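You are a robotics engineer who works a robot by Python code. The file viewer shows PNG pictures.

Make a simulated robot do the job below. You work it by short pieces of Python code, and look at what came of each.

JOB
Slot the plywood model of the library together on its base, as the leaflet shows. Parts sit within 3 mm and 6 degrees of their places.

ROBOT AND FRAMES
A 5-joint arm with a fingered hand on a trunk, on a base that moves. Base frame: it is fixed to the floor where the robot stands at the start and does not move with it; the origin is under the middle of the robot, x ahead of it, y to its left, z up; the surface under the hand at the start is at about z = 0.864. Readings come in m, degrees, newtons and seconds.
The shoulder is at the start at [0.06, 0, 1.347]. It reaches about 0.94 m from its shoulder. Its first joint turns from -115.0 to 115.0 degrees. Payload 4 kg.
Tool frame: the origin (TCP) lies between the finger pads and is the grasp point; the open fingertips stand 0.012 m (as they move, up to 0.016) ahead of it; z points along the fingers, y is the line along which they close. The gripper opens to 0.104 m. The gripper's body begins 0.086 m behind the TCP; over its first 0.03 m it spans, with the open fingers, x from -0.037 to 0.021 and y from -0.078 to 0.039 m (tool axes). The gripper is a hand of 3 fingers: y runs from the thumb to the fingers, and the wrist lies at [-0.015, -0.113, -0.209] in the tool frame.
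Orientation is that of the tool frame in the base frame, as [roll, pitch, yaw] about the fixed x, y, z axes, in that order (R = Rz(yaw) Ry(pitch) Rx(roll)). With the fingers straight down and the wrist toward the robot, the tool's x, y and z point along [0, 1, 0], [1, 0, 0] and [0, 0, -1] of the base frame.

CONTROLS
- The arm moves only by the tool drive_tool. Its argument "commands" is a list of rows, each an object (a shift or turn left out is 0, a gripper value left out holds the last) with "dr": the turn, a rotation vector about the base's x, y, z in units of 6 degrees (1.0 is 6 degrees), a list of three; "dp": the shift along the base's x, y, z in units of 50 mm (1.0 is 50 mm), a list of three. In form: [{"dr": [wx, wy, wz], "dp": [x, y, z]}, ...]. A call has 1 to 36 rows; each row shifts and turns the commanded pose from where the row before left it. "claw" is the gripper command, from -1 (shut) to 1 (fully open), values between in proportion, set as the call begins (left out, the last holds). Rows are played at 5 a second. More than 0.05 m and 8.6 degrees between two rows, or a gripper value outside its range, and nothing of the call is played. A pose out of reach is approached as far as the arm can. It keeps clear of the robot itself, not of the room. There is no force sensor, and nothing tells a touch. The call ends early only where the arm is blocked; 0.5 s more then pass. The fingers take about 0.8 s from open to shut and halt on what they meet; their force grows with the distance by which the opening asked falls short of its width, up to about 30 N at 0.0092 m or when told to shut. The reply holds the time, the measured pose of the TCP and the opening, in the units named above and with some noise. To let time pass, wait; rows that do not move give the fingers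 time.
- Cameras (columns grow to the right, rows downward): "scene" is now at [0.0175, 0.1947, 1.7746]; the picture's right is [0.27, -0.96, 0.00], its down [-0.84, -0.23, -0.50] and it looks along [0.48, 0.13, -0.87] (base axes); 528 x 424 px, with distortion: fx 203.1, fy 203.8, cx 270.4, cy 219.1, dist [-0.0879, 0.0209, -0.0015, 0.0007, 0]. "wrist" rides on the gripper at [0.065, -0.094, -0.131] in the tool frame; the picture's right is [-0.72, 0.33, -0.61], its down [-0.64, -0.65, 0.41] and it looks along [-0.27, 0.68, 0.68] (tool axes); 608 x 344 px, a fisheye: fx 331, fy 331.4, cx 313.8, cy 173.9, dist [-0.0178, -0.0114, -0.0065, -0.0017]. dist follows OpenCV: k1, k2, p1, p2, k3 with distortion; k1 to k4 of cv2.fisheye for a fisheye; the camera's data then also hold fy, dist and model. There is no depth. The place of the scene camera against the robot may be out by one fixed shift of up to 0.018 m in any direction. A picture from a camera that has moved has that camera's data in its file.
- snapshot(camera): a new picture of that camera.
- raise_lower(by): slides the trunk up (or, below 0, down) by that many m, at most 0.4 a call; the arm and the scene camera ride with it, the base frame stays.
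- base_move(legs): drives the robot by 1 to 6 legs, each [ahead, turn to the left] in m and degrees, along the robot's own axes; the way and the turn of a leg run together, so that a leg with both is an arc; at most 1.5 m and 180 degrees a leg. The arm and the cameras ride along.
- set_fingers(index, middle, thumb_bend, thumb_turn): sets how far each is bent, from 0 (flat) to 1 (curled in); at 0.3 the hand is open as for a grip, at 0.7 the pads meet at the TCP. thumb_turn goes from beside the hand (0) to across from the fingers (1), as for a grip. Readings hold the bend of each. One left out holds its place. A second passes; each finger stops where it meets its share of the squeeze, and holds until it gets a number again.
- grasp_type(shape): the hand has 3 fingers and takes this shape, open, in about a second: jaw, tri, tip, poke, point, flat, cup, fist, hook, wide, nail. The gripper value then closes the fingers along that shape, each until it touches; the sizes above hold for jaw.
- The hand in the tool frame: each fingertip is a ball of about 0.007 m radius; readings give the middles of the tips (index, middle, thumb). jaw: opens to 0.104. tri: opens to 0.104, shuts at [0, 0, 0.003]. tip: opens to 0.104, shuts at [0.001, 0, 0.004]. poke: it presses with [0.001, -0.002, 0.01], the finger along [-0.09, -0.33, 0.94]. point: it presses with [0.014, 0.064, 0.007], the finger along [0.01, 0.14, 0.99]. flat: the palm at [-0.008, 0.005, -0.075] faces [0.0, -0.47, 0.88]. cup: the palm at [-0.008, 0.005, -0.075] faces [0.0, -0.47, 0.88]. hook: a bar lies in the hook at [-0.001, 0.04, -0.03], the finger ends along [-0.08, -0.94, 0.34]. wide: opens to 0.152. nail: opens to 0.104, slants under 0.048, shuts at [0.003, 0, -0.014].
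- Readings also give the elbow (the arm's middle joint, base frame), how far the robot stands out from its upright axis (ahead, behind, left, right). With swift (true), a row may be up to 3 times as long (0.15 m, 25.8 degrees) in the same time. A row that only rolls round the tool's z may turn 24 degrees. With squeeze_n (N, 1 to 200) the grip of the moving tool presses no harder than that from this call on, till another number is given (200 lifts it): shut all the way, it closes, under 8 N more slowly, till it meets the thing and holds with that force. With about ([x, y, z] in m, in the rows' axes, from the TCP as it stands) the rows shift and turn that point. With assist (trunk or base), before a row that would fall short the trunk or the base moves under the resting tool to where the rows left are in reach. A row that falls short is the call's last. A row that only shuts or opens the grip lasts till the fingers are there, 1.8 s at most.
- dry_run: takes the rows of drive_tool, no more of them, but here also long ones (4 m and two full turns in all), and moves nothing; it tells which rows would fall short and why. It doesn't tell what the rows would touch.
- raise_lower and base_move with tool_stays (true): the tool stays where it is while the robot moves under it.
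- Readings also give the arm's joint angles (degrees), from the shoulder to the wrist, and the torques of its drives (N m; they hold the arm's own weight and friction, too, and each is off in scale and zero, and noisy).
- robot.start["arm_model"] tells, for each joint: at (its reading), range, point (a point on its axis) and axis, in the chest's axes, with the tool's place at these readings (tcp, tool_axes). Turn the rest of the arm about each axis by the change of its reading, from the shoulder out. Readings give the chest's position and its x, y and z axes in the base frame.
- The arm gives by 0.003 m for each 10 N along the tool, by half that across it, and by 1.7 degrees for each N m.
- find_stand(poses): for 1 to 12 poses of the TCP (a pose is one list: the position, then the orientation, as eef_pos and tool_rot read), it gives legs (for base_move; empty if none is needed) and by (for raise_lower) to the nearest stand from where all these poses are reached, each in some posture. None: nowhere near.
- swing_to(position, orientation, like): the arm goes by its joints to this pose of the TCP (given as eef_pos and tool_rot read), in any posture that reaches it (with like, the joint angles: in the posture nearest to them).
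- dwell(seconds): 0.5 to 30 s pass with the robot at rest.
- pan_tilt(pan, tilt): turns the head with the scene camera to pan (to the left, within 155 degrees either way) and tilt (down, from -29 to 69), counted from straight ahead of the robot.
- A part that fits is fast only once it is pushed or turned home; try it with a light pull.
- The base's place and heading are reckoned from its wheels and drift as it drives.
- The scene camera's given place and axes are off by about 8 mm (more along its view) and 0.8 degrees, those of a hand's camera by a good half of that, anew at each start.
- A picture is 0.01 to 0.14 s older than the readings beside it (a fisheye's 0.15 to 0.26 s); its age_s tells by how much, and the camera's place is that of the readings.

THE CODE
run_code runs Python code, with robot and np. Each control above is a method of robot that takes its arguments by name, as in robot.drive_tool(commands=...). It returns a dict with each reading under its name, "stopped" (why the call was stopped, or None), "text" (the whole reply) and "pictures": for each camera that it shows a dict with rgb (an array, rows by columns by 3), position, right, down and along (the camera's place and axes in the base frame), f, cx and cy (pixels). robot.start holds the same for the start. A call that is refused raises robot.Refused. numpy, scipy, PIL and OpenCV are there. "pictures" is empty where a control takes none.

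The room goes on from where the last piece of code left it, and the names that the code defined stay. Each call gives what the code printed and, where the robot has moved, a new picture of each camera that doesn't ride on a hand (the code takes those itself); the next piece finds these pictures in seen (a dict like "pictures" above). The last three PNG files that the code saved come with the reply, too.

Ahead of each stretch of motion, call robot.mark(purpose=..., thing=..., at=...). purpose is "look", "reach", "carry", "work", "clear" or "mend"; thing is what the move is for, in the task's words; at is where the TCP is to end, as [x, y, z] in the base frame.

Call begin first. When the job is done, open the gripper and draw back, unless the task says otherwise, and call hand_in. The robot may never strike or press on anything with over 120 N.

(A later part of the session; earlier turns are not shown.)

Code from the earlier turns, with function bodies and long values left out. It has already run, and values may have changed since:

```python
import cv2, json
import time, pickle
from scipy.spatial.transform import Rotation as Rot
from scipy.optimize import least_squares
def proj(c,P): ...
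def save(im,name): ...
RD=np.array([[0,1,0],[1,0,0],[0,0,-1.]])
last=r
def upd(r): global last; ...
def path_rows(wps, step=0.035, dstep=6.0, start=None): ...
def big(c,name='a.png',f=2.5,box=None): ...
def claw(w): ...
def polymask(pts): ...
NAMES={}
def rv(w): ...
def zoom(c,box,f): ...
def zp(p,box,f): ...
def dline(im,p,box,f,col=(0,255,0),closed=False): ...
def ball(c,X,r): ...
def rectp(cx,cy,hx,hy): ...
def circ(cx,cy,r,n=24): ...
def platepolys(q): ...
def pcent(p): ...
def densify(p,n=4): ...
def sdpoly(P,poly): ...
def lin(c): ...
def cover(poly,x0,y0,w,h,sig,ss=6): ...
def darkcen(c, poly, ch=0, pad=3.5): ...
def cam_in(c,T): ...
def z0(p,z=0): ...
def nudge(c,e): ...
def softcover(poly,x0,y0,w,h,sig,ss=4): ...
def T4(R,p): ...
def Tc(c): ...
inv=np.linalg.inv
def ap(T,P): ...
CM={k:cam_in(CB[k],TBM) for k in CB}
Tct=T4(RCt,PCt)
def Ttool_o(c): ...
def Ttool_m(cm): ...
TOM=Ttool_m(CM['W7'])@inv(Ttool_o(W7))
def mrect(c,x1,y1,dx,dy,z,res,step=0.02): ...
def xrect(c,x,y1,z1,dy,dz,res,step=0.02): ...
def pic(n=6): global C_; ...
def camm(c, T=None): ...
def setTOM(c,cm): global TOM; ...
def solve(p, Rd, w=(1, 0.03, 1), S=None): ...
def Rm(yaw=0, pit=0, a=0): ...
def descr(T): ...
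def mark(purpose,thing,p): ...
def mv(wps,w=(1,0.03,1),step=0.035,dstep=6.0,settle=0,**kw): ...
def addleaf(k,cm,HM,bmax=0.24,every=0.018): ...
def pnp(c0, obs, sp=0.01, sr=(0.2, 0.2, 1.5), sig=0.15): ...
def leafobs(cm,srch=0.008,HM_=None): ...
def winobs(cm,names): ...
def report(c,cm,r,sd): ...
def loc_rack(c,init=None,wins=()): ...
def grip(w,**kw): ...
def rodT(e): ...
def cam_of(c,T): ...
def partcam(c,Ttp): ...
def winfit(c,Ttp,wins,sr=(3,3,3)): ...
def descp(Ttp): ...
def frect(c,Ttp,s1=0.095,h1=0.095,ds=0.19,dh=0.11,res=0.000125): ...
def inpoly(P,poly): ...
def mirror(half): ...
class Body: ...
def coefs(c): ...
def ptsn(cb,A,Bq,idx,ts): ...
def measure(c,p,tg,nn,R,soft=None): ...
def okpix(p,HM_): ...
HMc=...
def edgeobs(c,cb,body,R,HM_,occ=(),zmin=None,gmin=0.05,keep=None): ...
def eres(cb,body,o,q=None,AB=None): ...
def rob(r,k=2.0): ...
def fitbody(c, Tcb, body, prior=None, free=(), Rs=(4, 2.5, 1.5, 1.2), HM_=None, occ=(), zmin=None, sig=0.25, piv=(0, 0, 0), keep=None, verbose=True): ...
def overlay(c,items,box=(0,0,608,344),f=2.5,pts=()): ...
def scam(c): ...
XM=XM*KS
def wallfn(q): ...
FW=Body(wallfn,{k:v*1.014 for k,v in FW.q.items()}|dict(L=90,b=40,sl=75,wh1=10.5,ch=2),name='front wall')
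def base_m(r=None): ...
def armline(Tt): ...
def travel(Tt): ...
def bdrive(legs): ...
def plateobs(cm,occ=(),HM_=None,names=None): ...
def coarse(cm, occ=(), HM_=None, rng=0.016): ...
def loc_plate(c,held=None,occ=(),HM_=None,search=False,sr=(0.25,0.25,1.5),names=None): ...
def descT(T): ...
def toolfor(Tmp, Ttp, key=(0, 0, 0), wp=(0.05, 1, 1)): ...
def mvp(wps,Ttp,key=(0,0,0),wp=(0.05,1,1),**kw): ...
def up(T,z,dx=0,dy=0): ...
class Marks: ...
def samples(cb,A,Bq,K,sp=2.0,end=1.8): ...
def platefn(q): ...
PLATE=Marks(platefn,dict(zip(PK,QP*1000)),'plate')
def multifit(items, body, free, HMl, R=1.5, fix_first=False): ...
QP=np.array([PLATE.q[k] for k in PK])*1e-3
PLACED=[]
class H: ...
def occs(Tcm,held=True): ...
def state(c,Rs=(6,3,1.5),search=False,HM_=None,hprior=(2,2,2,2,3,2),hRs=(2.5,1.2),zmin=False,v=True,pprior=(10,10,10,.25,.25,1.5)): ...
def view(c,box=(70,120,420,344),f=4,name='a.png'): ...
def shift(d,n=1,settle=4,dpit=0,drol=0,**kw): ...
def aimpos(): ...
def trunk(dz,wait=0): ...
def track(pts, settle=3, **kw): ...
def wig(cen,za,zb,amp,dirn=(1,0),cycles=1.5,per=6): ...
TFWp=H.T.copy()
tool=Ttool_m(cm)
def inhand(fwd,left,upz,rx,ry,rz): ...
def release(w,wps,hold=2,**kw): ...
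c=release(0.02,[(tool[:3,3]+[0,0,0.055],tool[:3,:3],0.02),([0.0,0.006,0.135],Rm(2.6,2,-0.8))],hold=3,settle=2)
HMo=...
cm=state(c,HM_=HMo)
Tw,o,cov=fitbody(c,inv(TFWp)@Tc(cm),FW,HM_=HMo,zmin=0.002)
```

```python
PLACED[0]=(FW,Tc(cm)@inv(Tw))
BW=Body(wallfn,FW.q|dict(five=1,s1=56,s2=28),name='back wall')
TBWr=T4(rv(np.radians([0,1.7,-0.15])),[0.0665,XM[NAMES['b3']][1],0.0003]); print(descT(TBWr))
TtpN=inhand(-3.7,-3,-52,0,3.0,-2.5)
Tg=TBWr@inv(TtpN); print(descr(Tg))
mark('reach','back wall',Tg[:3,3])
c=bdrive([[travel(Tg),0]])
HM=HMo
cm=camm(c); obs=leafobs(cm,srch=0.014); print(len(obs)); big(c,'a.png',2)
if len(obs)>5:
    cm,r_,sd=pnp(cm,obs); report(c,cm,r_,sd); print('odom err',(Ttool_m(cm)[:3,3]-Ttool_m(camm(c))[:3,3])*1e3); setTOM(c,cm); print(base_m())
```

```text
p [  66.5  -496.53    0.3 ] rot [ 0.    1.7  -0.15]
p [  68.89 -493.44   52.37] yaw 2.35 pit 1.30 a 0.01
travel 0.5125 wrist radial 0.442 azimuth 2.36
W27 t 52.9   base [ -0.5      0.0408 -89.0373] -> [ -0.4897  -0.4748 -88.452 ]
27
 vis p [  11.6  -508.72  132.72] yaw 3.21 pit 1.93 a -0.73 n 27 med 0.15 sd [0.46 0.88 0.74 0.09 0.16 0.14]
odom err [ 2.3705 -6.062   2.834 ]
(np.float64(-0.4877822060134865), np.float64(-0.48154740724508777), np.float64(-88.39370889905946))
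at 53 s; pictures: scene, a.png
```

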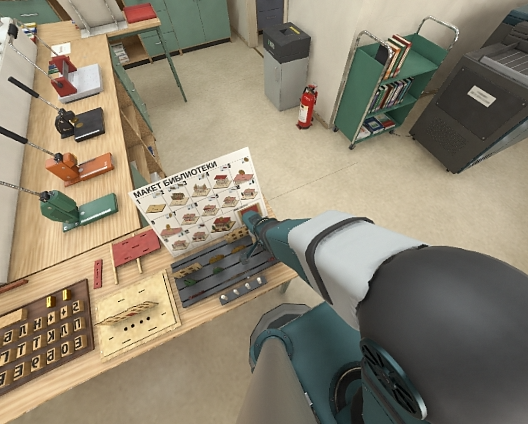

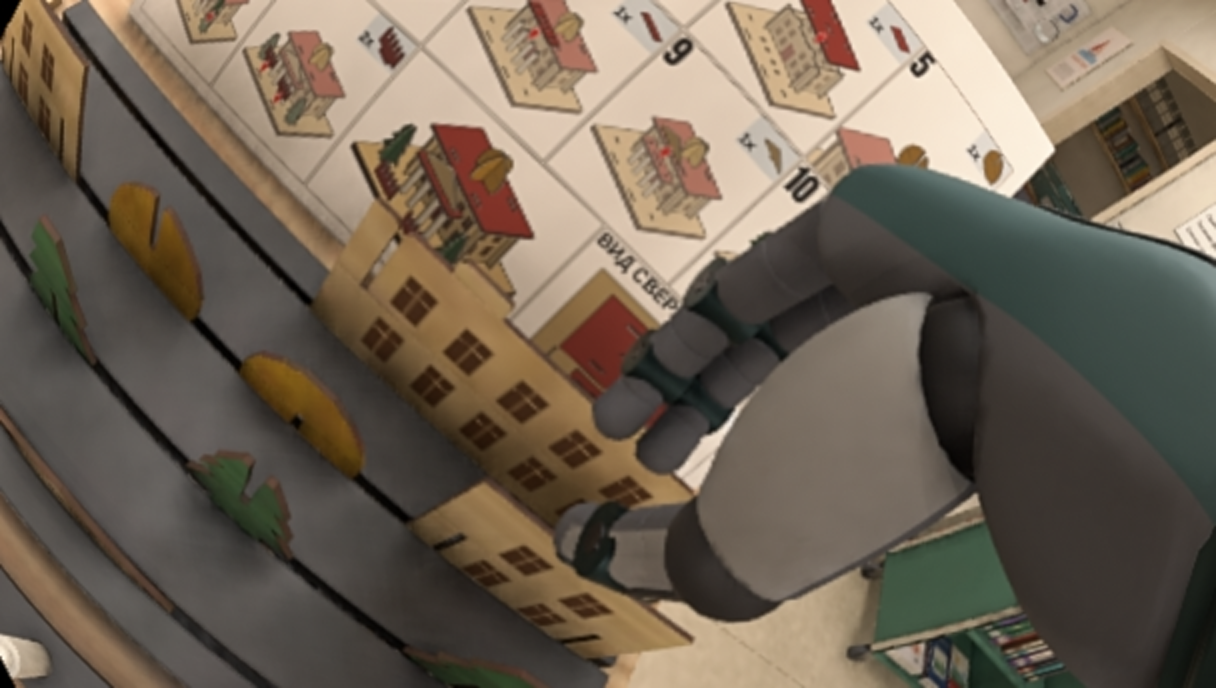

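```python
def fit_rack(c,cm,body,T,Rs=(4,2.5,1.5),zmin=None,prior=(2,4,1,0.3,2.5,0.7),occ=(),**kw):
    zm=0.0045-T[2,3] if zmin is None else zmin
    Tb,o,cov=fitbody(c,inv(T)@Tc(cm),body,prior=prior,Rs=Rs,HM_=kw.pop('HM_',HMo),zmin=zm,occ=occ,**kw); T=Tc(cm)@inv(Tb); print('  ',body.name,descT(T)); H.ro=o; return T
TBWr=fit_rack(c,cm,BW,TBWr,free=('s1','s2','ww','wh','wh1','h1','h2'))
TtpN=inhand(-3.7,0,-52,0,3.0,-2.5); Tg=TBWr@inv(TtpN)
c=mv([(Tg[:3,3]+[-0.005,0,0.058],Tg[:3,:3]),(Tg[:3,3]+[0,0,0.048],Tg[:3,:3])],settle=3,claw=claw(0.02))
cm=loc_rack(c); setTOM(c,cm); TBWr=fit_rack(c,cm,BW,TBWr); print(descp(inv(Ttool_m(cm))@TBWr))
save(overlay(c,[(BW,inv(TBWr)@Tc(cm),(0,255,0))],(100,60,500,344),3),'a.png')
```

```text
fit back wall n 426 mad 0.09 e [-1.78  0.22  1.25 -0.09  1.02  0.16] sd [0.33 0.09 0.25 0.1  0.34 0.1 ] {'s1': 55.98, 's2': 27.99, 'ww': 7.21, 'wh': 10.11, 'wh1': 10.87, 'h1': 23.4, 'h2': 54.45}
   back wall p [  64.76 -496.31    1.6 ] rot [-0.09  2.72  0.01]
W28 t 54.1   | rd-cmd [-0.66 -1.87  0.44] [-0.09 -0.02  0.16] res [ 0.    0.56 -0.  ] open 0.0224 tq [-0.19, -16.29, -4.47, -0.86, 0.04]
 vis p [  67.48 -495.37  100.71] yaw 2.61 pit 0.39 a 0.39 n 20 med 0.13 sd [0.34 0.59 0.53 0.08 0.15 0.12]
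   vis-aim [-0.72  0.76 -0.91] [-0.13 -0.11  0.1 ]  vis-read [-0.06  2.63 -1.35]
  fit back wall n 588 mad 0.11 e [ 0.22  0.   -0.34  0.05  0.01  0.01] sd [0.07 0.06 0.11 0.06 0.06 0.04] 
   back wall p [  64.96 -496.31    1.25] rot [-0.04  2.73  0.02]
in hand (fwd,left,up) [ -3.23  -1.5  -99.43] rot xyz [-0.38  3.11 -2.6 ]
at 54 s; pictures: scene, a.png
```

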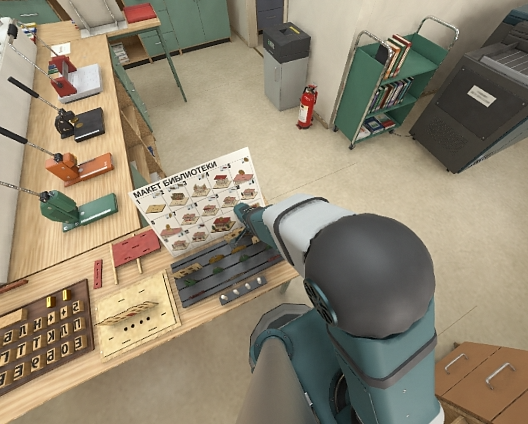

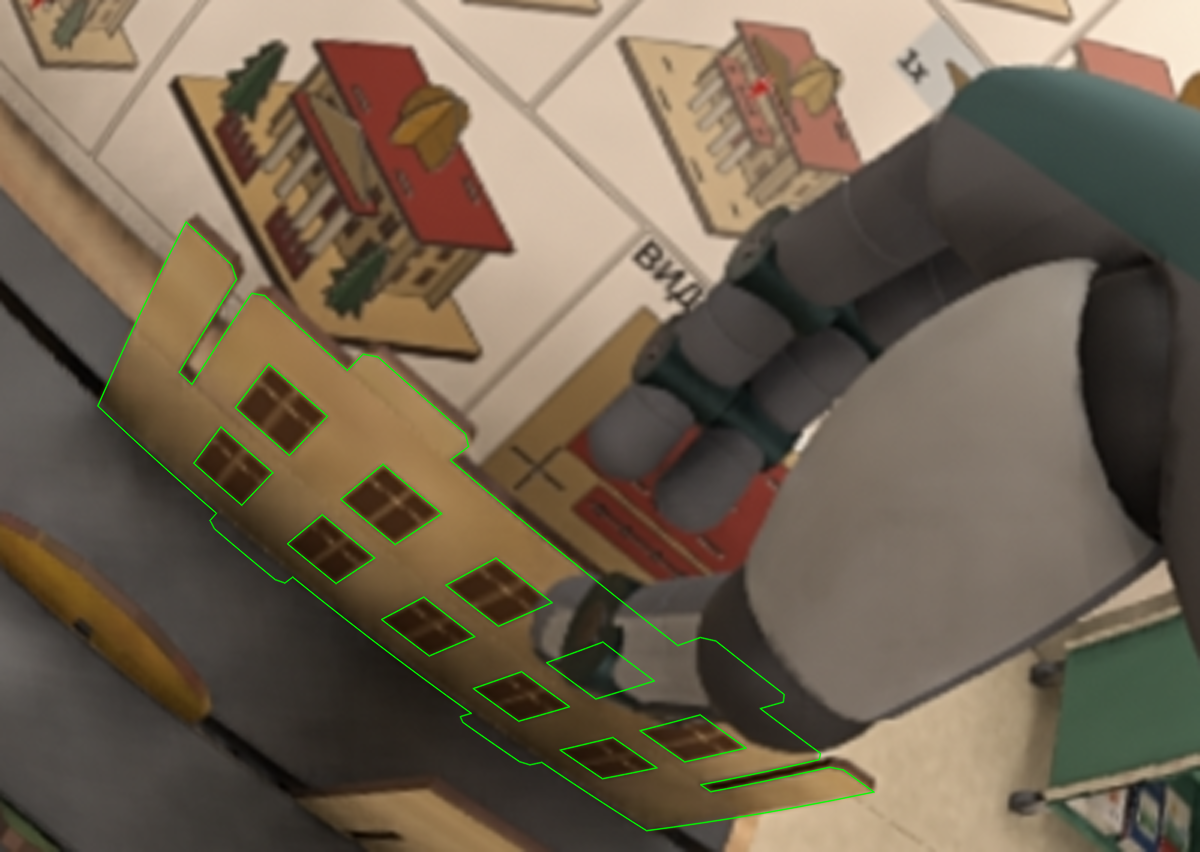

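```python
Tg=TBWr@inv(inhand(-3.7,-2,-52,0,3.0,-2.5))
c=mv([(Tg[:3,3],Tg[:3,:3])],step=0.02,settle=2,claw=claw(0.015))
cm=camm(c); T_=fit_rack(c,cm,BW,TBWr,prior=(3,3,3,.5,.5,.5)); Ttp=inv(Ttool_m(cm))@T_; print(descp(Ttp))
e=(T4(RD,[0,0,0])@Ttp)[:3,3]
if abs(e[0]+0.0037)<0.0025:
    c=grip(None,n=2); tool=Ttool_m(camm(c))
    TBW=T4(np.eye(3),[QP[0],0,0]); mark('carry','back wall',(TBW@inv(Ttp))[:3,3])
    c=mv([(tool[:3,3]+[0.001,0,0.022],tool[:3,:3],0.011),(tool[:3,3]+[-0.02,0,0.108],Rm(2.6,3,0.3))],step=0.03,settle=2)
    H.body=BW; H.goal=TBW; H.Tcb=fitbody(c,inv(Ttp)@Tct,BW,Rs=(4,2.5,1.2))[0]; H.Ttp=Tct@inv(H.Tcb); print(descp(H.Ttp))
    save(overlay(c,[(BW,H.Tcb,(0,255,0))],(100,60,500,344),3),'a.png')
```

```text
W29 t 55.5   | rd-cmd [ 2.52 -0.62 -0.32] [-0.   -0.25  0.15] res [ 0.    0.39 -0.  ] open 0.0144 tq [-0.29, -17.41, -3.96, -0.78, 0.06]
  fit back wall n 288 mad 0.29 e [ 1.95 -0.31 -5.   -0.12  1.16 -0.93] sd [0.15 0.07 0.12 0.08 0.15 0.06] 
   back wall p [  66.67 -496.62   -3.84] rot [-0.18  3.89 -0.9 ]
in hand (fwd,left,up) [ -4.77  -2.02 -56.73] rot xyz [-0.5   4.4  -3.59]
W30 t 57.5  open 0.0 [[0.0065, 0.0048, 0.0041], [-0.0089, 0.0053, 0.0032], [0.0004, -0.0061, 0.0016]] [0.7, 0.71, 0.7, 1.0] tq [-0.69, -17.21, -3.9, -0.65, 0.07]
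W31 t 59.3   | rd-cmd [1.32 1.83 1.18] [ 0.26  0.22 -0.  ] res [ 0.    0.11 -0.  ] open 0.0 tq [-0.65, -14.2, -5.6, -0.87, 0.05]
  fit back wall n 514 mad 0.40 e [-1.78  0.78  6.04  0.52 -0.46  2.98] sd [0.05 0.05 0.11 0.05 0.06 0.05] 
in hand (fwd,left,up) [ -6.02  -1.09 -50.58] rot xyz [ 0.11  3.93 -0.63]
at 59 s; pictures: scene, a.png
```

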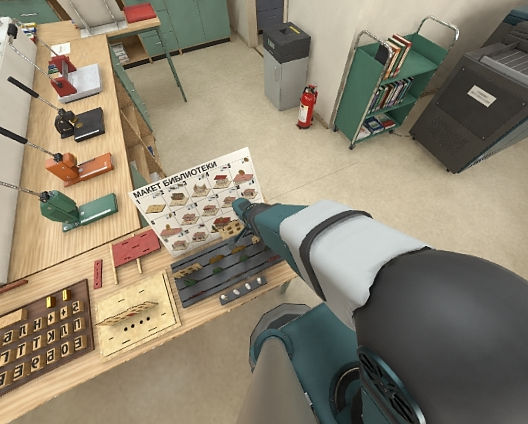

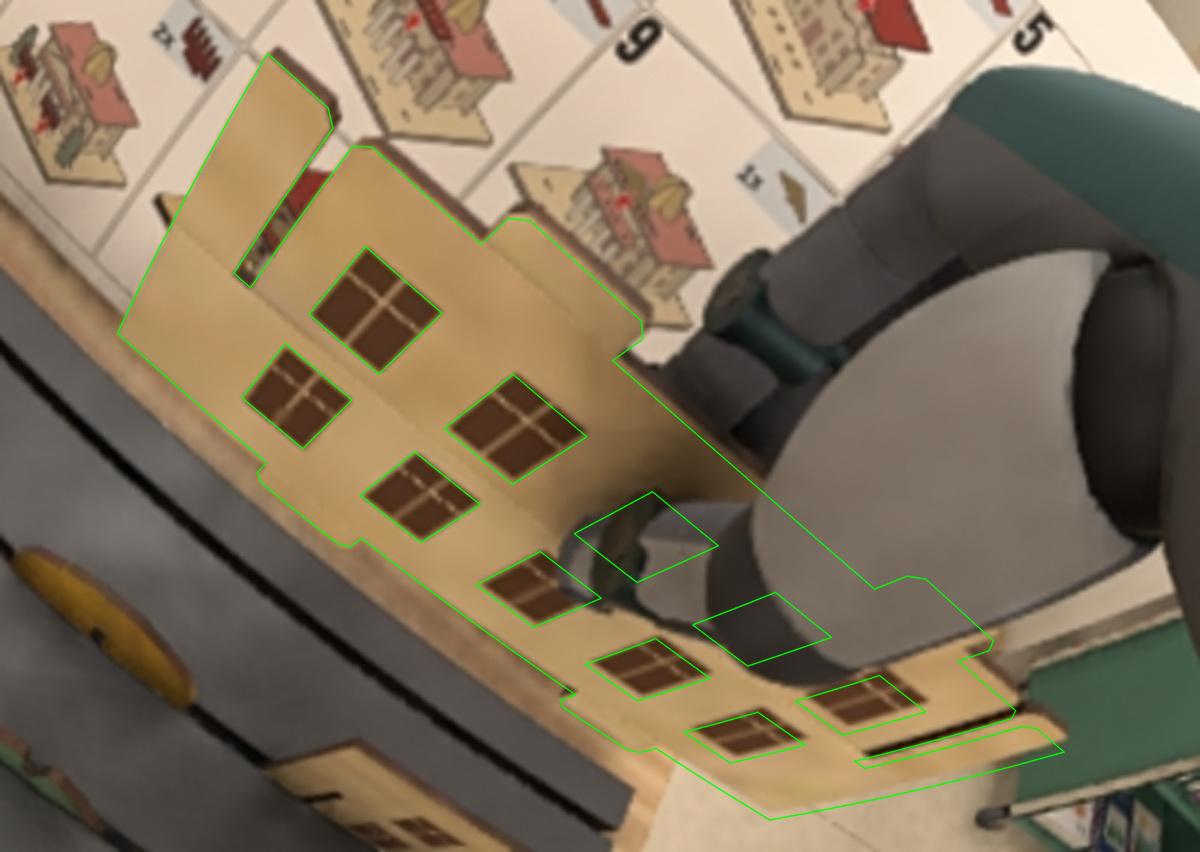

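```python
rng=np.random.default_rng(0)
def score(o): return float(np.sum(o['w']*np.exp(-0.5*(o['r']/0.3)**2))) if len(o['q']) else 0
def edgemap(c,s=1.2):
    L=(c['rgb']/255.)**1.0; L=cv2.GaussianBlur(L,(0,0),s); gx=cv2.Sobel(L,cv2.CV_64F,1,0)/8; gy=cv2.Sobel(L,cv2.CV_64F,0,1)/8; return gx,gy
def coarse_body(c,Tcb,body,sd,HM_,n=3000,top=6,piv=(0,0,0),occ=(),zmin=None):
    cb=cam_of(c,Tcb); A,Bq,K=body.segs(cb['position']); idx,ts=samples(cb,A,Bq,K,sp=5); P,p,tg,nn=ptsn(cb,A,Bq,idx,ts); ok=okpix(p,HM_)&(K[idx]!=1)
    if zmin is not None: ok&=P[:,2]>zmin
    for ob,T in occ: ok&=~ob.hides(ap(T,cb['position']),ap(T,P),0.002)
    P,nn=P[ok],nn[ok]; gx,gy=edgemap(c); piv=np.array(piv,float); sdv=np.r_[np.array(sd[:3])*1e-3,np.radians(sd[3:])]
    def ev(E):
        M=Rot.from_rotvec(E[:,3:]).as_matrix(); Q=np.einsum('nij,kj->nki',M,P-piv)+piv+E[:,None,:3]; q=proj(cb,Q); i=np.clip(np.round(q[...,0]).astype(int),0,607); j=np.clip(np.round(q[...,1]).astype(int),0,343)
        g=np.sqrt(((gx[j,i]*nn[:,0,None]+gy[j,i]*nn[:,1,None])**2).sum(-1)); return np.minimum(g,0.05).mean(1)*(1-0.01*((E/sdv)**2).sum(1))
    E=rng.normal(size=(n,6))*sdv; s=ev(E)
    for f in (0.35,0.15):
        k=np.argsort(-s)[:30]; E=np.vstack([E[k],(E[k][:,None]+rng.normal(size=(30,n//60,6))*sdv*f).reshape(-1,6)]); s=ev(E)
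    out=[]
    for k in np.argsort(-s):
        if all(np.linalg.norm((E[k]-e)/sdv)>0.5 for e in out): out.append(E[k])
        if len(out)>=top: break
    return [inv(T4(rv(e[3:]),e[:3]+piv-rv(e[3:])@piv))@Tcb for e in out]
def fitrobust(c,Tcb,body,sd=(2,2,2,1.5,2,2),HM_=None,piv=(0,0,0),occ=(),zmin=None,top=4,**kw):
    HM_=HMc if HM_ is None else HM_; best=None
    for T in [Tcb]+coarse_body(c,Tcb,body,sd,HM_,top=top,piv=piv,occ=occ,zmin=zmin):
        try: T,o,cov=fitbody(c,T,body,prior=sd,Rs=(3,2,1.2),HM_=HM_,piv=piv,occ=occ,zmin=zmin,verbose=False)
        except Exception as ex: continue
        if best is None or score(o)>best[0]: best=(score(o),T)
    return fitbody(c,best[1],body,prior=sd,Rs=(1.5,1.2),HM_=HM_,piv=piv,occ=occ,zmin=zmin,**kw)
t0=time.time(); H.Tcb=fitrobust(c,inv(inhand(-3.7,-2,-52,0,3.0,-2.5))@Tct,BW,piv=(0,0,0.05))[0]; H.Ttp=Tct@inv(H.Tcb); print(descp(H.Ttp),time.time()-t0)
cm=loc_rack(c); setTOM(c,cm)
```

```text
fit back wall n 878 mad 0.13 e [ 0. -0. -0. -0.  0.  0.] sd [0.04 0.02 0.05 0.03 0.03 0.03] 
in hand (fwd,left,up) [ -5.69  -1.43 -50.22] rot xyz [-0.15  4.7   0.35] 2.241703510284424
 vis p [  47.46 -493.26  163.18] yaw 2.73 pit 2.79 a 0.88 n 39 med 0.22 sd [0.41 0.49 0.65 0.05 0.15 0.08]
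   vis-aim [-1.74  1.62  2.66] [0.46 0.23 0.15]  vis-read [-3.06 -0.22  1.48]
at 59 s; pictures: none, as the robot has not moved
```

```python
s=travel(TBW@inv(H.Ttp))
c=bdrive([[s*0.987,0]])
cm=state(c,search=True); print(base_m()); travel(TBW@inv(H.Ttp)); view(c,(0,60,450,344),3)
```

```text
travel -0.5292 wrist radial 0.410 azimuth -0.16
W32 t 62.4   base [ -0.4897  -0.4815 -88.3263] -> [ -0.5056   0.0446 -88.1713]
  coarse 0.46 0.0 [ 0. -6.  0.]
  fit back wall n 883 mad 0.16 e [-0.08  0.17 -0.12  0.17  0.17  0.14] sd [0.03 0.03 0.05 0.03 0.03 0.03] 
  fit plate n 49 mad 0.04 e [ 0.04 -0.03 -0.12  0.14 -0.    0.01] sd [0.36 0.26 1.   0.23 0.25 0.11] 
   in hand (fwd,left,up) [ -5.78  -1.26 -50.33] rot xyz [0.03 4.88 0.48]
   PART vs goal p [ -6.64  40.5  111.84] rot [0.78 2.21 3.34]
(np.float64(-0.5044792790362174), np.float64(0.05041017046655452), np.float64(-88.13690420745063))
travel -0.0003 wrist radial 0.408 azimuth -0.48
at 62 s; pictures: scene, a.png
```

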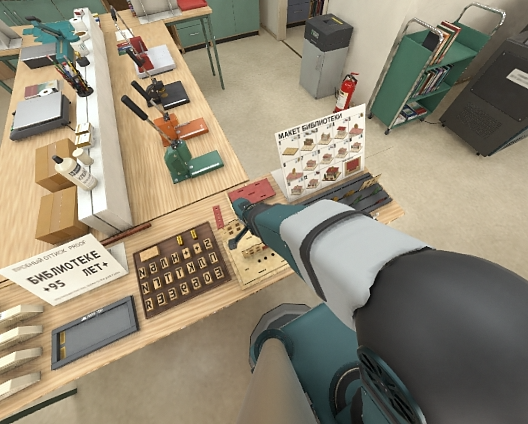

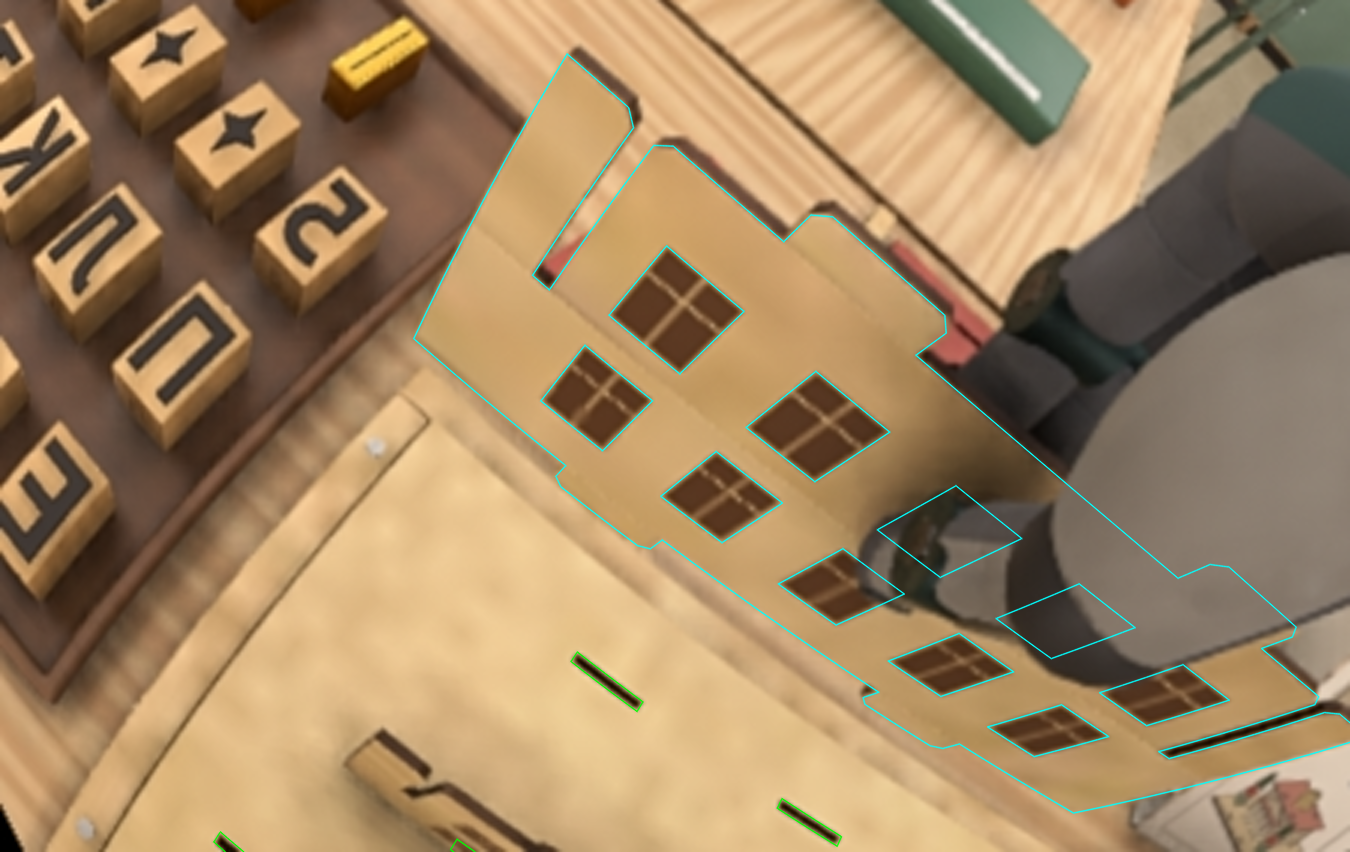

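```python
def fitscene(c,Tcm,Rs=(3,1.5),HM_=None,prior=(10,10,10,.25,.25,1.5),wpl=0.35,v=True,parts=True):
    HM_=HMc if HM_ is None else HM_; x=np.zeros(6); pr=np.r_[np.array(prior[:3])*1e-3,np.radians(prior[3:])]; Tof=lambda x: inv(rodT(x))@Tcm
    for R in Rs:
        T=Tof(x); oc=occs(T); items=[]
        cb=cam_of(c,T); o=edgeobs(c,cb,PLATE,R,HM_,oc); items.append((PLATE,np.eye(4),o,1.0,PLATE.segs(cb['position'])[:2]))
        for i,(b,Tp) in enumerate(PLACED if parts else []):
            cb=cam_of(c,inv(Tp)@T); o=edgeobs(c,cb,b,R,HM_,[(ob,To@Tp) for j,(ob,To) in enumerate(oc) if j!=i],keep=lambda P,k:ap(Tp,P)[:,2]>0.002)
            items.append((b,inv(Tp),o,wpl,b.segs(cb['position'])[:2]))
        items=[it for it in items if len(it[2]['q'])]; s0=max(0.25,R/6)
        f=lambda x:[eres(cam_of(c,Ti@Tof(x)),b,o,None,AB) for b,Ti,o,w,AB in items]
        s=least_squares(lambda x:np.concatenate([rob(r/s0)*it[2]['w']*0.6*it[3] for r,it in zip(f(x),items)]+[x/pr]),x,x_scale=1e-3); x=s.x
    sd=np.sqrt(np.diag(inv(s.jac.T@s.jac))); rs=f(x)
    for r,it in zip(rs,items): it[2]['r']=r
    if v: print('  scene',' '.join('%s:%d/%.2f'%(it[0].name,len(r),np.median(np.abs(r))) for r,it in zip(rs,items)),'e',(x*[1e3,1e3,1e3,57.3,57.3,57.3]).round(2),'sd',(sd*[1e3,1e3,1e3,57.3,57.3,57.3]).round(2))
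    return Tof(x),sum(score(it[2]) for it in items)
def coarse_scene(c,Tcm,HM_,rng_=(4,4,4),step=1.0):
    # best shift of the whole model on the picture's edges
    gx,gy=edgemap(c); oc=occs(Tcm); Ps=[];Ns=[]; cm=cam_of(c,Tcm)
    for i,(b,Tp) in enumerate([(PLATE,np.eye(4))]+PLACED):
        cb=cam_of(c,inv(Tp)@Tcm); A,Bq,K=b.segs(cb['position']); idx,ts=samples(cb,A,Bq,K,sp=4)
        if not len(idx): continue
        P,p,tg,nn=ptsn(cb,A,Bq,idx,ts); Pm=ap(Tp,P); ok=okpix(p,HM_)&(K[idx]!=1)&(Pm[:,2]>-1e-4)
        for j,(ob,To) in enumerate(oc):
            if j!=i-1: ok&=~ob.hides(ap(To,cm['position']),ap(To,Pm),0.003)
        Ps.append(Pm[ok]); Ns.append(nn[ok])
    P,nn=np.vstack(Ps),np.vstack(Ns); k=rng.permutation(len(P))[:400]; P,nn=P[k],nn[k]
    E=np.stack(np.meshgrid(*[np.arange(-r,r+0.01,step) for r in rng_]),-1).reshape(-1,3)*1e-3; S=[]
    for e in np.array_split(E,max(1,len(E)//1500)):
        q=proj(cm,P[None]+e[:,None]); i=np.clip(np.round(q[...,0]).astype(int),0,607); j=np.clip(np.round(q[...,1]).astype(int),0,343)
        S.append(np.minimum(np.sqrt(((gx[j,i]*nn[:,0,None]+gy[j,i]*nn[:,1,None])**2).sum(-1)),0.06).mean(1))
    S=np.concatenate(S); return inv(T4(np.eye(3),E[S.argmax()]))@Tcm
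def state(c,search=(4,4,4),HM_=None,hprior=(2,2,2,2,3,2),hRs=(2.5,1.2),zmin=False,v=True,pprior=(10,10,10,.25,.25,1.5),robust=False,wpl=0.35,hocc=True):
    HM_=HMc if HM_ is None else HM_; T=Tc(camm(c))
    def held(T):
        Tp_=T@inv(H.Tcb); oc=[(b,inv(Tp)@Tp_) for b,Tp in PLACED] if hocc else []; keep=(lambda P,k:ap(Tp_,P)[:,2]>zmin_) if zmin is not False else None
        if robust: H.Tcb,H.o,_=fitrobust(c,H.Tcb,H.body,sd=hprior,HM_=HM_,occ=oc,keep=keep,verbose=v,piv=getattr(H.body,'piv',(0,0,0)))
        else: H.Tcb,H.o,_=fitbody(c,H.Tcb,H.body,prior=hprior,Rs=hRs,HM_=HM_,occ=oc,keep=keep,verbose=v,piv=getattr(H.body,'piv',(0,0,0)))
    zmin_=0.0015 if zmin is True else zmin
    if search:
        if max(search)>6: T=coarse_scene(c,T,HM_,search,2.0); search=(3,3,3)
        T=coarse_scene(c,T,HM_,search)
    if H.body is not None: held(T)
    T,_=fitscene(c,T,HM_=HM_,prior=pprior,v=v,wpl=wpl)
    cm=cam_of(c,T); CM[c['name']]=cm; Tt=Ttool_m(cm)
    print('  tool',descr(Tt),('vis-aim %s %s'%(((Tt[:3,3]-c['aim'][:3,3])*1000).round(2),np.degrees(Rot.from_matrix(Tt[:3,:3]@c['aim'][:3,:3].T).as_rotvec()).round(2))) if 'aim' in c else '','vis-read',((Tt[:3,3]-Ttool_m(camm(c))[:3,3])*1000).round(1))
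    setTOM(c,cm)
    if H.body is not None:
        H.Ttp=Tct@inv(H.Tcb); H.T=T@inv(H.Tcb); print('  ',descp(H.Ttp)); H.err=(H.T[:3,3]-H.goal[:3,3])*1e3; print('   PART vs goal',descT(T4(H.T[:3,:3]@H.goal[:3,:3].T,H.T[:3,3]-H.goal[:3,3])))
    return cm
def view(c,box=(70,120,420,344),f=4,name='a.png',placed=False):
    T=Tc(CM[c['name']]); it=[(PLATE,T,(0,255,0))]+([(H.body,H.Tcb,(0,255,255))] if H.body is not None else [])+([(b,inv(Tp)@T,(255,0,255)) for b,Tp in PLACED] if placed else [])
    save(overlay(c,it,box,f),name)
c=mvp([(up(TBW,0.06),),(up(TBW,0.016),0.02)],H.Ttp,settle=4); cm=state(c); view(c,(0,60,450,344),3,placed=True)
```

```text
part turn left [ 0.12 -0.    0.  ]
W33 t 64.8   | rd-cmd [-0.56 -0.69  0.82] [-0.08 -0.12 -0.19] res [-0. -0. -0.] open 0.0 tq [-0.02, -15.97, -4.08, -0.81, 0.04]
  fit back wall n 884 mad 0.16 e [-0.7   1.37 -0.17  1.51  0.95  1.06] sd [0.03 0.03 0.05 0.03 0.03 0.02] 
  scene plate:76/0.08 front wall:401/0.13 e [ 0.55 -0.16 -2.03  0.09 -0.25  0.04] sd [0.08 0.1  0.17 0.09 0.03 0.05]
  tool p [34.56 -0.3  66.34] yaw -0.71 pit 4.75 a -0.06 vis-aim [-1.82 -1.45 -0.3 ] [-0.17  0.12 -0.24] vis-read [-1.3 -0.8 -1.1]
   in hand (fwd,left,up) [ -6.51   0.11 -50.44] rot xyz [1.58 5.83 1.47]
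   PART vs goal p [-2.63 -0.22 15.54] rot [1.46 1.07 0.83]
at 65 s; pictures: scene, a.png
```

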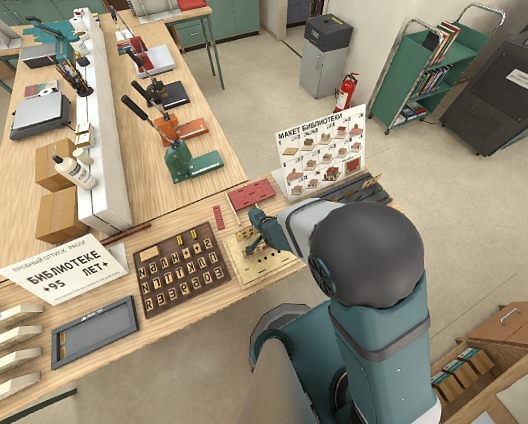

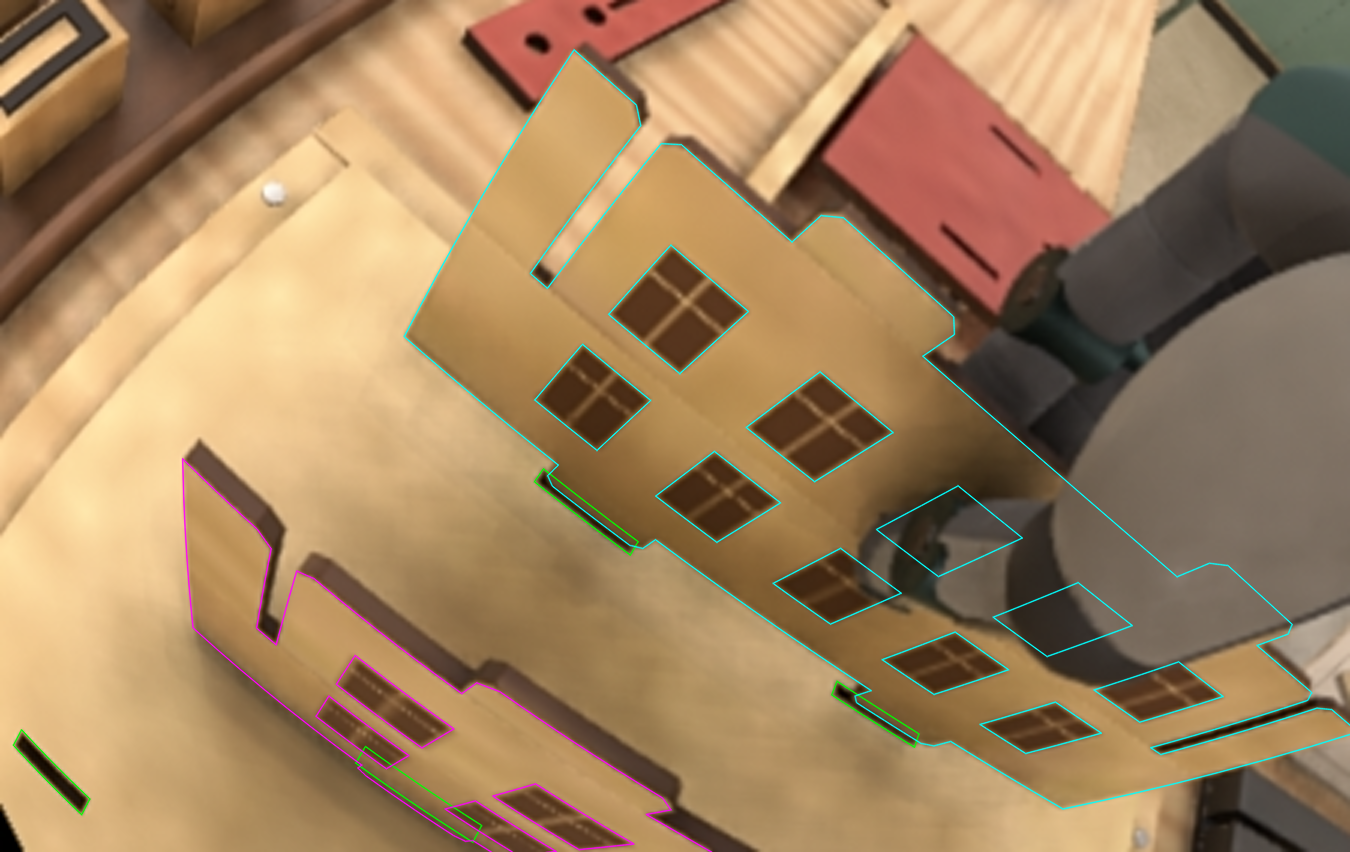

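```python
c=mvp([(up(TBW,0.0122),0.004)],H.Ttp,key=(0,0,-0.006),settle=4); cm=state(c,search=None); print(last['fingertips'])
```

```text
part turn left [ 2.22 -0.    0.  ]
W34 t 65.9   | rd-cmd [-1.61  0.93 -0.75] [-0.23  0.1   0.21] res [ 0. -0.  0.] open 0.0 tq [-0.37, -16.18, -3.79, -0.9, 0.05]
  fit back wall n 878 mad 0.16 e [-0.05  0.01 -0.02  0.02  0.07  0.02] sd [0.03 0.03 0.05 0.03 0.03 0.02] 
  scene plate:16/0.48 front wall:184/0.19 e [-0.44 -0.1   2.4  -0.02  0.09 -0.01] sd [0.18 0.33 0.64 0.23 0.08 0.15]
  tool p [34.98  0.01 59.93] yaw -1.37 pit 5.79 a 0.52 vis-aim [-1.27  1.02 -3.1 ] [-0.21  0.01  0.22] vis-read [ 0.3  0.1 -2.3]
   in hand (fwd,left,up) [ -6.55   0.12 -50.46] rot xyz [1.59 5.9  1.5 ]
   PART vs goal p [-1.32  0.61  9.07] rot [2.03 0.07 0.25]
[[0.0069, 0.0052, 0.0037], [-0.0098, 0.0058, 0.0038], [0.0009, -0.0057, 0.0019]]
at 66 s; pictures: scene
```

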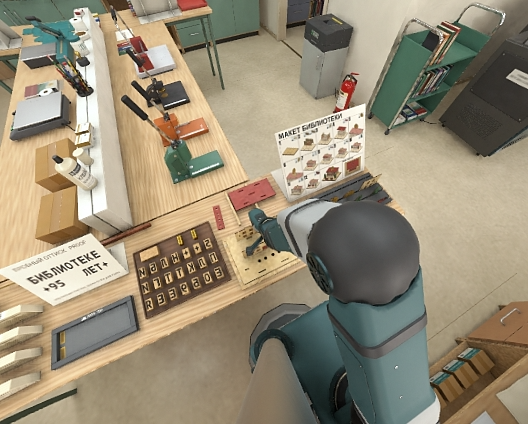

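```python
cm=state(c); view(c,(0,120,450,344),3,placed=True)
```

```text
fit back wall n 878 mad 0.16 e [-0. -0. -0. -0.  0. -0.] sd [0.03 0.03 0.05 0.03 0.03 0.02] 
  scene plate:60/0.08 front wall:388/0.14 e [ 0.12 -0.23 -1.    0.06 -0.01  0.15] sd [0.09 0.09 0.17 0.09 0.03 0.05]
  tool p [36.87 -1.8  62.93] yaw -1.52 pit 5.78 a 0.46 vis-aim [ 0.63 -0.78 -0.1 ] [-0.27  0.02  0.08] vis-read [ 1.9 -1.8  3. ]
   in hand (fwd,left,up) [ -6.55   0.12 -50.46] rot xyz [1.59 5.9  1.5 ]
   PART vs goal p [ 0.56 -1.24 12.07] rot [1.97 0.08 0.1 ]
at 66 s; pictures: a.png
```

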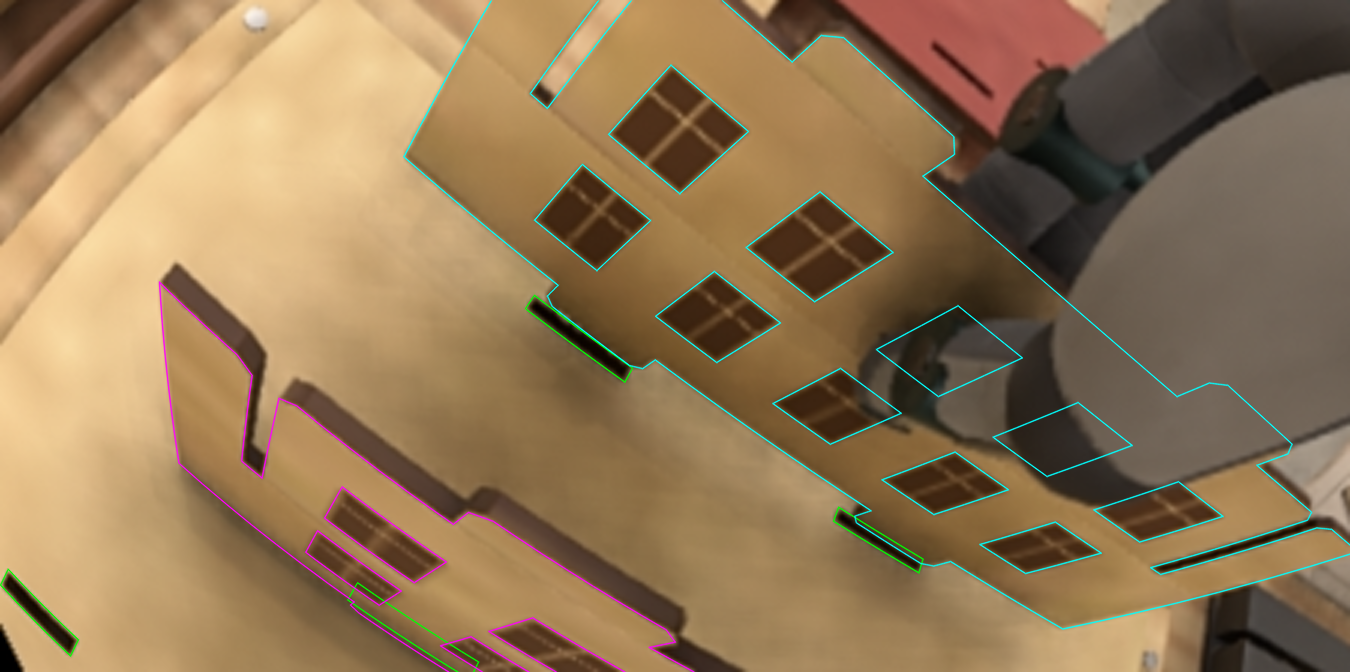

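```python
c=track(wig((-0.35,0.7),-2.0,-7.0,0.9,cycles=2.5)); cm=state(c,zmin=True)
```

```text
W35 t 69.8   to [-0.35  0.7  -7.  ] dJ [-0.1  0.8 -0.4 -0.5  0. ] tq [-0.34, -13.48, -2.1, -0.21, 0.02]
  fit back wall n 869 mad 0.16 e [ 0.41 -2.14  0.53 -2.13 -0.78 -1.49] sd [0.03 0.03 0.05 0.03 0.03 0.03] 
  scene plate:60/0.08 front wall:390/0.14 e [-0.62  0.37  0.61  0.03  0.03 -0.11] sd [0.1  0.1  0.18 0.09 0.03 0.05]
  tool p [38.04 -0.74 58.69] yaw -1.44 pit 5.93 a 0.50 vis-aim [1.52 0.35 2.76] [ 0.04 -0.15  0.01] vis-read [-0.4  0.7 -0.6]
   in hand (fwd,left,up) [ -6.04  -2.03 -50.04] rot xyz [-0.61  5.11  0.11]
   PART vs goal p [ 2.28 -2.31  8.28] rot [-0.12 -0.82 -1.32]
at 70 s; pictures: scene
```

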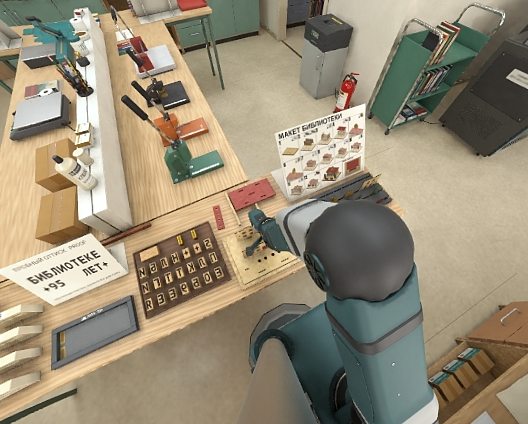

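```python
mark('mend','back wall',Ttool_m(cm)[:3,3]+[0,0,0.003])
c=trunk(5.0,wait=0.5); cm=state(c)
```

```text
W36 t 71.0   trunk 5.0 read 2.8 dJ [ 0.  -0.1  0.1  0.1  0. ] tq [-0.4, -16.04, -3.73, -0.92, 0.06]
  fit back wall n 890 mad 0.17 e [-0.44  0.58 -0.29  0.62  0.68  0.21] sd [0.03 0.03 0.05 0.03 0.03 0.02] 
  scene plate:62/0.08 front wall:384/0.15 e [ 0.48  0.47 -2.02  0.04 -0.08  0.13] sd [0.09 0.1  0.18 0.09 0.03 0.06]
  tool p [37.51 -1.32 61.68] yaw -1.50 pit 5.77 a 0.47 vis-aim [-0.53 -0.58 -2.  ] [-0.03  0.16 -0.06] vis-read [-0.4 -0.5 -0. ]
   in hand (fwd,left,up) [ -6.51  -1.46 -50.3 ] rot xyz [0.02 5.8  0.29]
   PART vs goal p [ 1.17 -2.33 10.98] rot [ 0.48  0.02 -1.16]
at 71 s; pictures: scene
```

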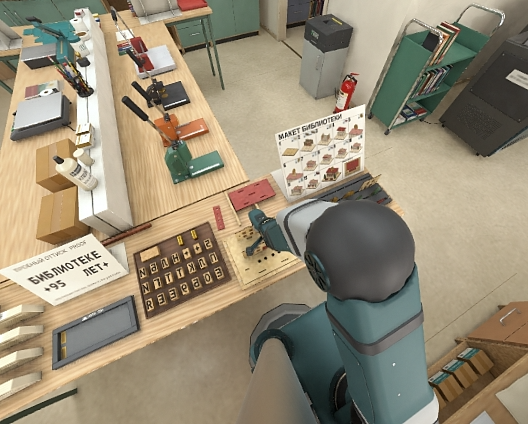

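```python
def tabs(pts=((0,0.04,-0.008),(0,-0.04,-0.008))):
    e=(ap(H.T,pts)-ap(H.goal,pts))*1e3; print('   keys',e.round(2).tolist()); return e
c=mvp([(up(TBW,0.0102),0.004)],H.Ttp,key=(0,0,-0.006),settle=4); cm=state(c,v=False); e=tabs()
```

```text
part turn left [-0.26  0.   -0.  ]
W37 t 72.1   | rd-cmd [-0.51 -0.59 -0.  ] [ 0.11 -0.24 -0.23] res [-0.  0. -0.] open 0.0 tq [-0.32, -16.12, -3.65, -0.9, 0.08]
  tool p [36.15  1.67 61.39] yaw -0.41 pit 6.05 a -0.21 vis-aim [-0.14 -0.05  0.5 ] [ 0.06 -0.25 -0.14] vis-read [0.4 0.5 0.5]
   in hand (fwd,left,up) [ -6.51  -1.45 -50.28] rot xyz [0.02 5.78 0.28]
   PART vs goal p [ 0.08  0.05 10.71] rot [-0.21 -0.27 -0.15]
   keys [[0.22, 0.02, 10.57], [0.01, 0.02, 10.85]]
at 72 s; pictures: scene
```

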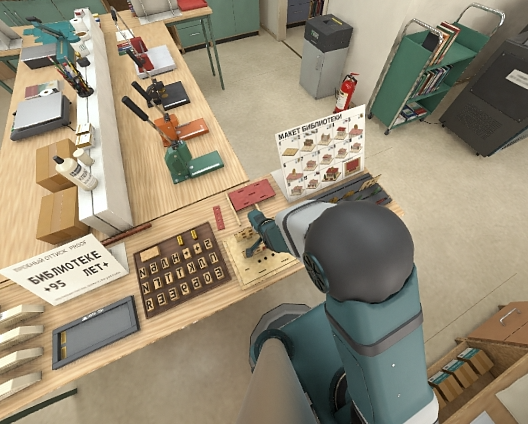

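```python
mark('work','back wall',Ttool_m(cm)[:3,3]-[0,0,0.010])
c=trunk(-7.0); cm=state(c,v=False,zmin=True); e=tabs()
```

```text
W38 t 72.9   trunk -7.0 read -4.6 dJ [ 0.   0.4 -0.2 -0.3  0. ] tq [-0.33, -15.7, -3.92, -0.97, 0.05]
  tool p [36.56  1.7  54.27] yaw -0.37 pit 5.97 a -0.16 vis-aim [ 0.41  0.03 -0.11] [0.05 0.08 0.05] vis-read [ 1.1  0.2 -0.5]
   in hand (fwd,left,up) [ -6.65  -1.41 -50.18] rot xyz [0.08 5.92 0.36]
   PART vs goal p [0.27 0.15 3.68] rot [-0.11 -0.05 -0.02]
   keys [[0.29, 0.14, 3.61], [0.26, 0.14, 3.76]]
at 73 s; pictures: scene
```

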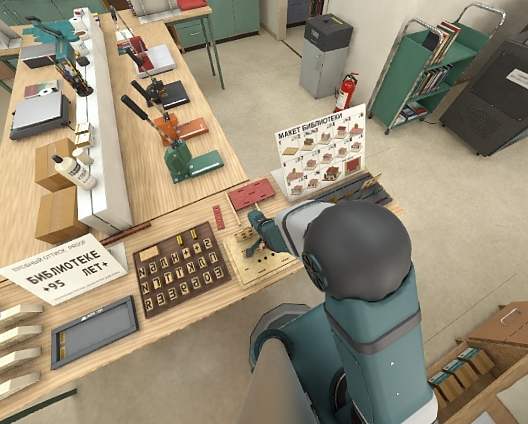

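```python
c=trunk(-5.5); cm=state(c,v=False,zmin=True); e=tabs()
```

```text
W39 t 73.4   trunk -5.5 read -4.9 dJ [ 0.  -0.2  0.1  0.   0. ] tq [-0.2, -14.24, -3.02, -0.58, -0.01]
  tool p [36.26  1.33 53.18] yaw -0.36 pit 6.00 a -0.11 vis-aim [-0.3  -0.38  4.41] [ 0.05 -0.03  0.02] vis-read [-1.6 -1.2  3.9]
   in hand (fwd,left,up) [ -6.43  -1.5  -50.15] rot xyz [0.04 5.66 0.43]
   PART vs goal p [ 0.21 -0.26  2.64] rot [-0.1  -0.34  0.06]
   keys [[0.21, -0.28, 2.57], [0.3, -0.28, 2.71]]
at 73 s; pictures: scene
```

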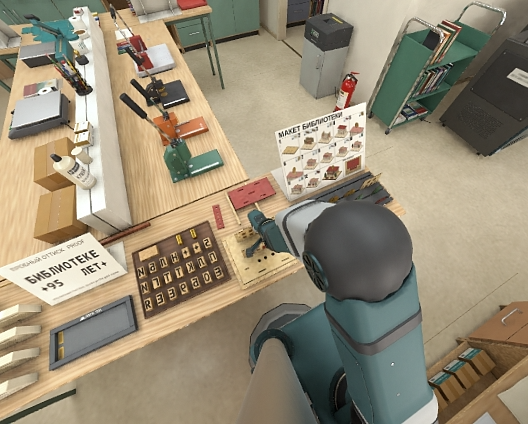

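```python
def wait(s=0.5):
    r=upd(robot.dwell(seconds=s)); c=pic(); print(c['name'],'t',r['time'],'tq',[r['joint torques'][i] for i in (0,1,3,5,6)]); return c
c=wait(); cm=state(c,search=(6,6,6),v=False,zmin=True); e=tabs()
```

```text
W40 t 73.9 tq [-0.24, -14.5, -2.82, -0.45, -0.01]
  tool p [36.79  1.36 50.29] yaw -0.33 pit 6.10 a -0.07  vis-read [ 0.4  0.  -2.9]
   in hand (fwd,left,up) [ -7.12  -1.58 -49.7 ] rot xyz [0.06 6.53 0.57]
   PART vs goal p [ 0.09 -0.27  0.11] rot [-0.04  0.44  0.23]
   keys [[-0.14, -0.28, 0.08], [0.19, -0.28, 0.14]]
at 74 s; pictures: scene
```

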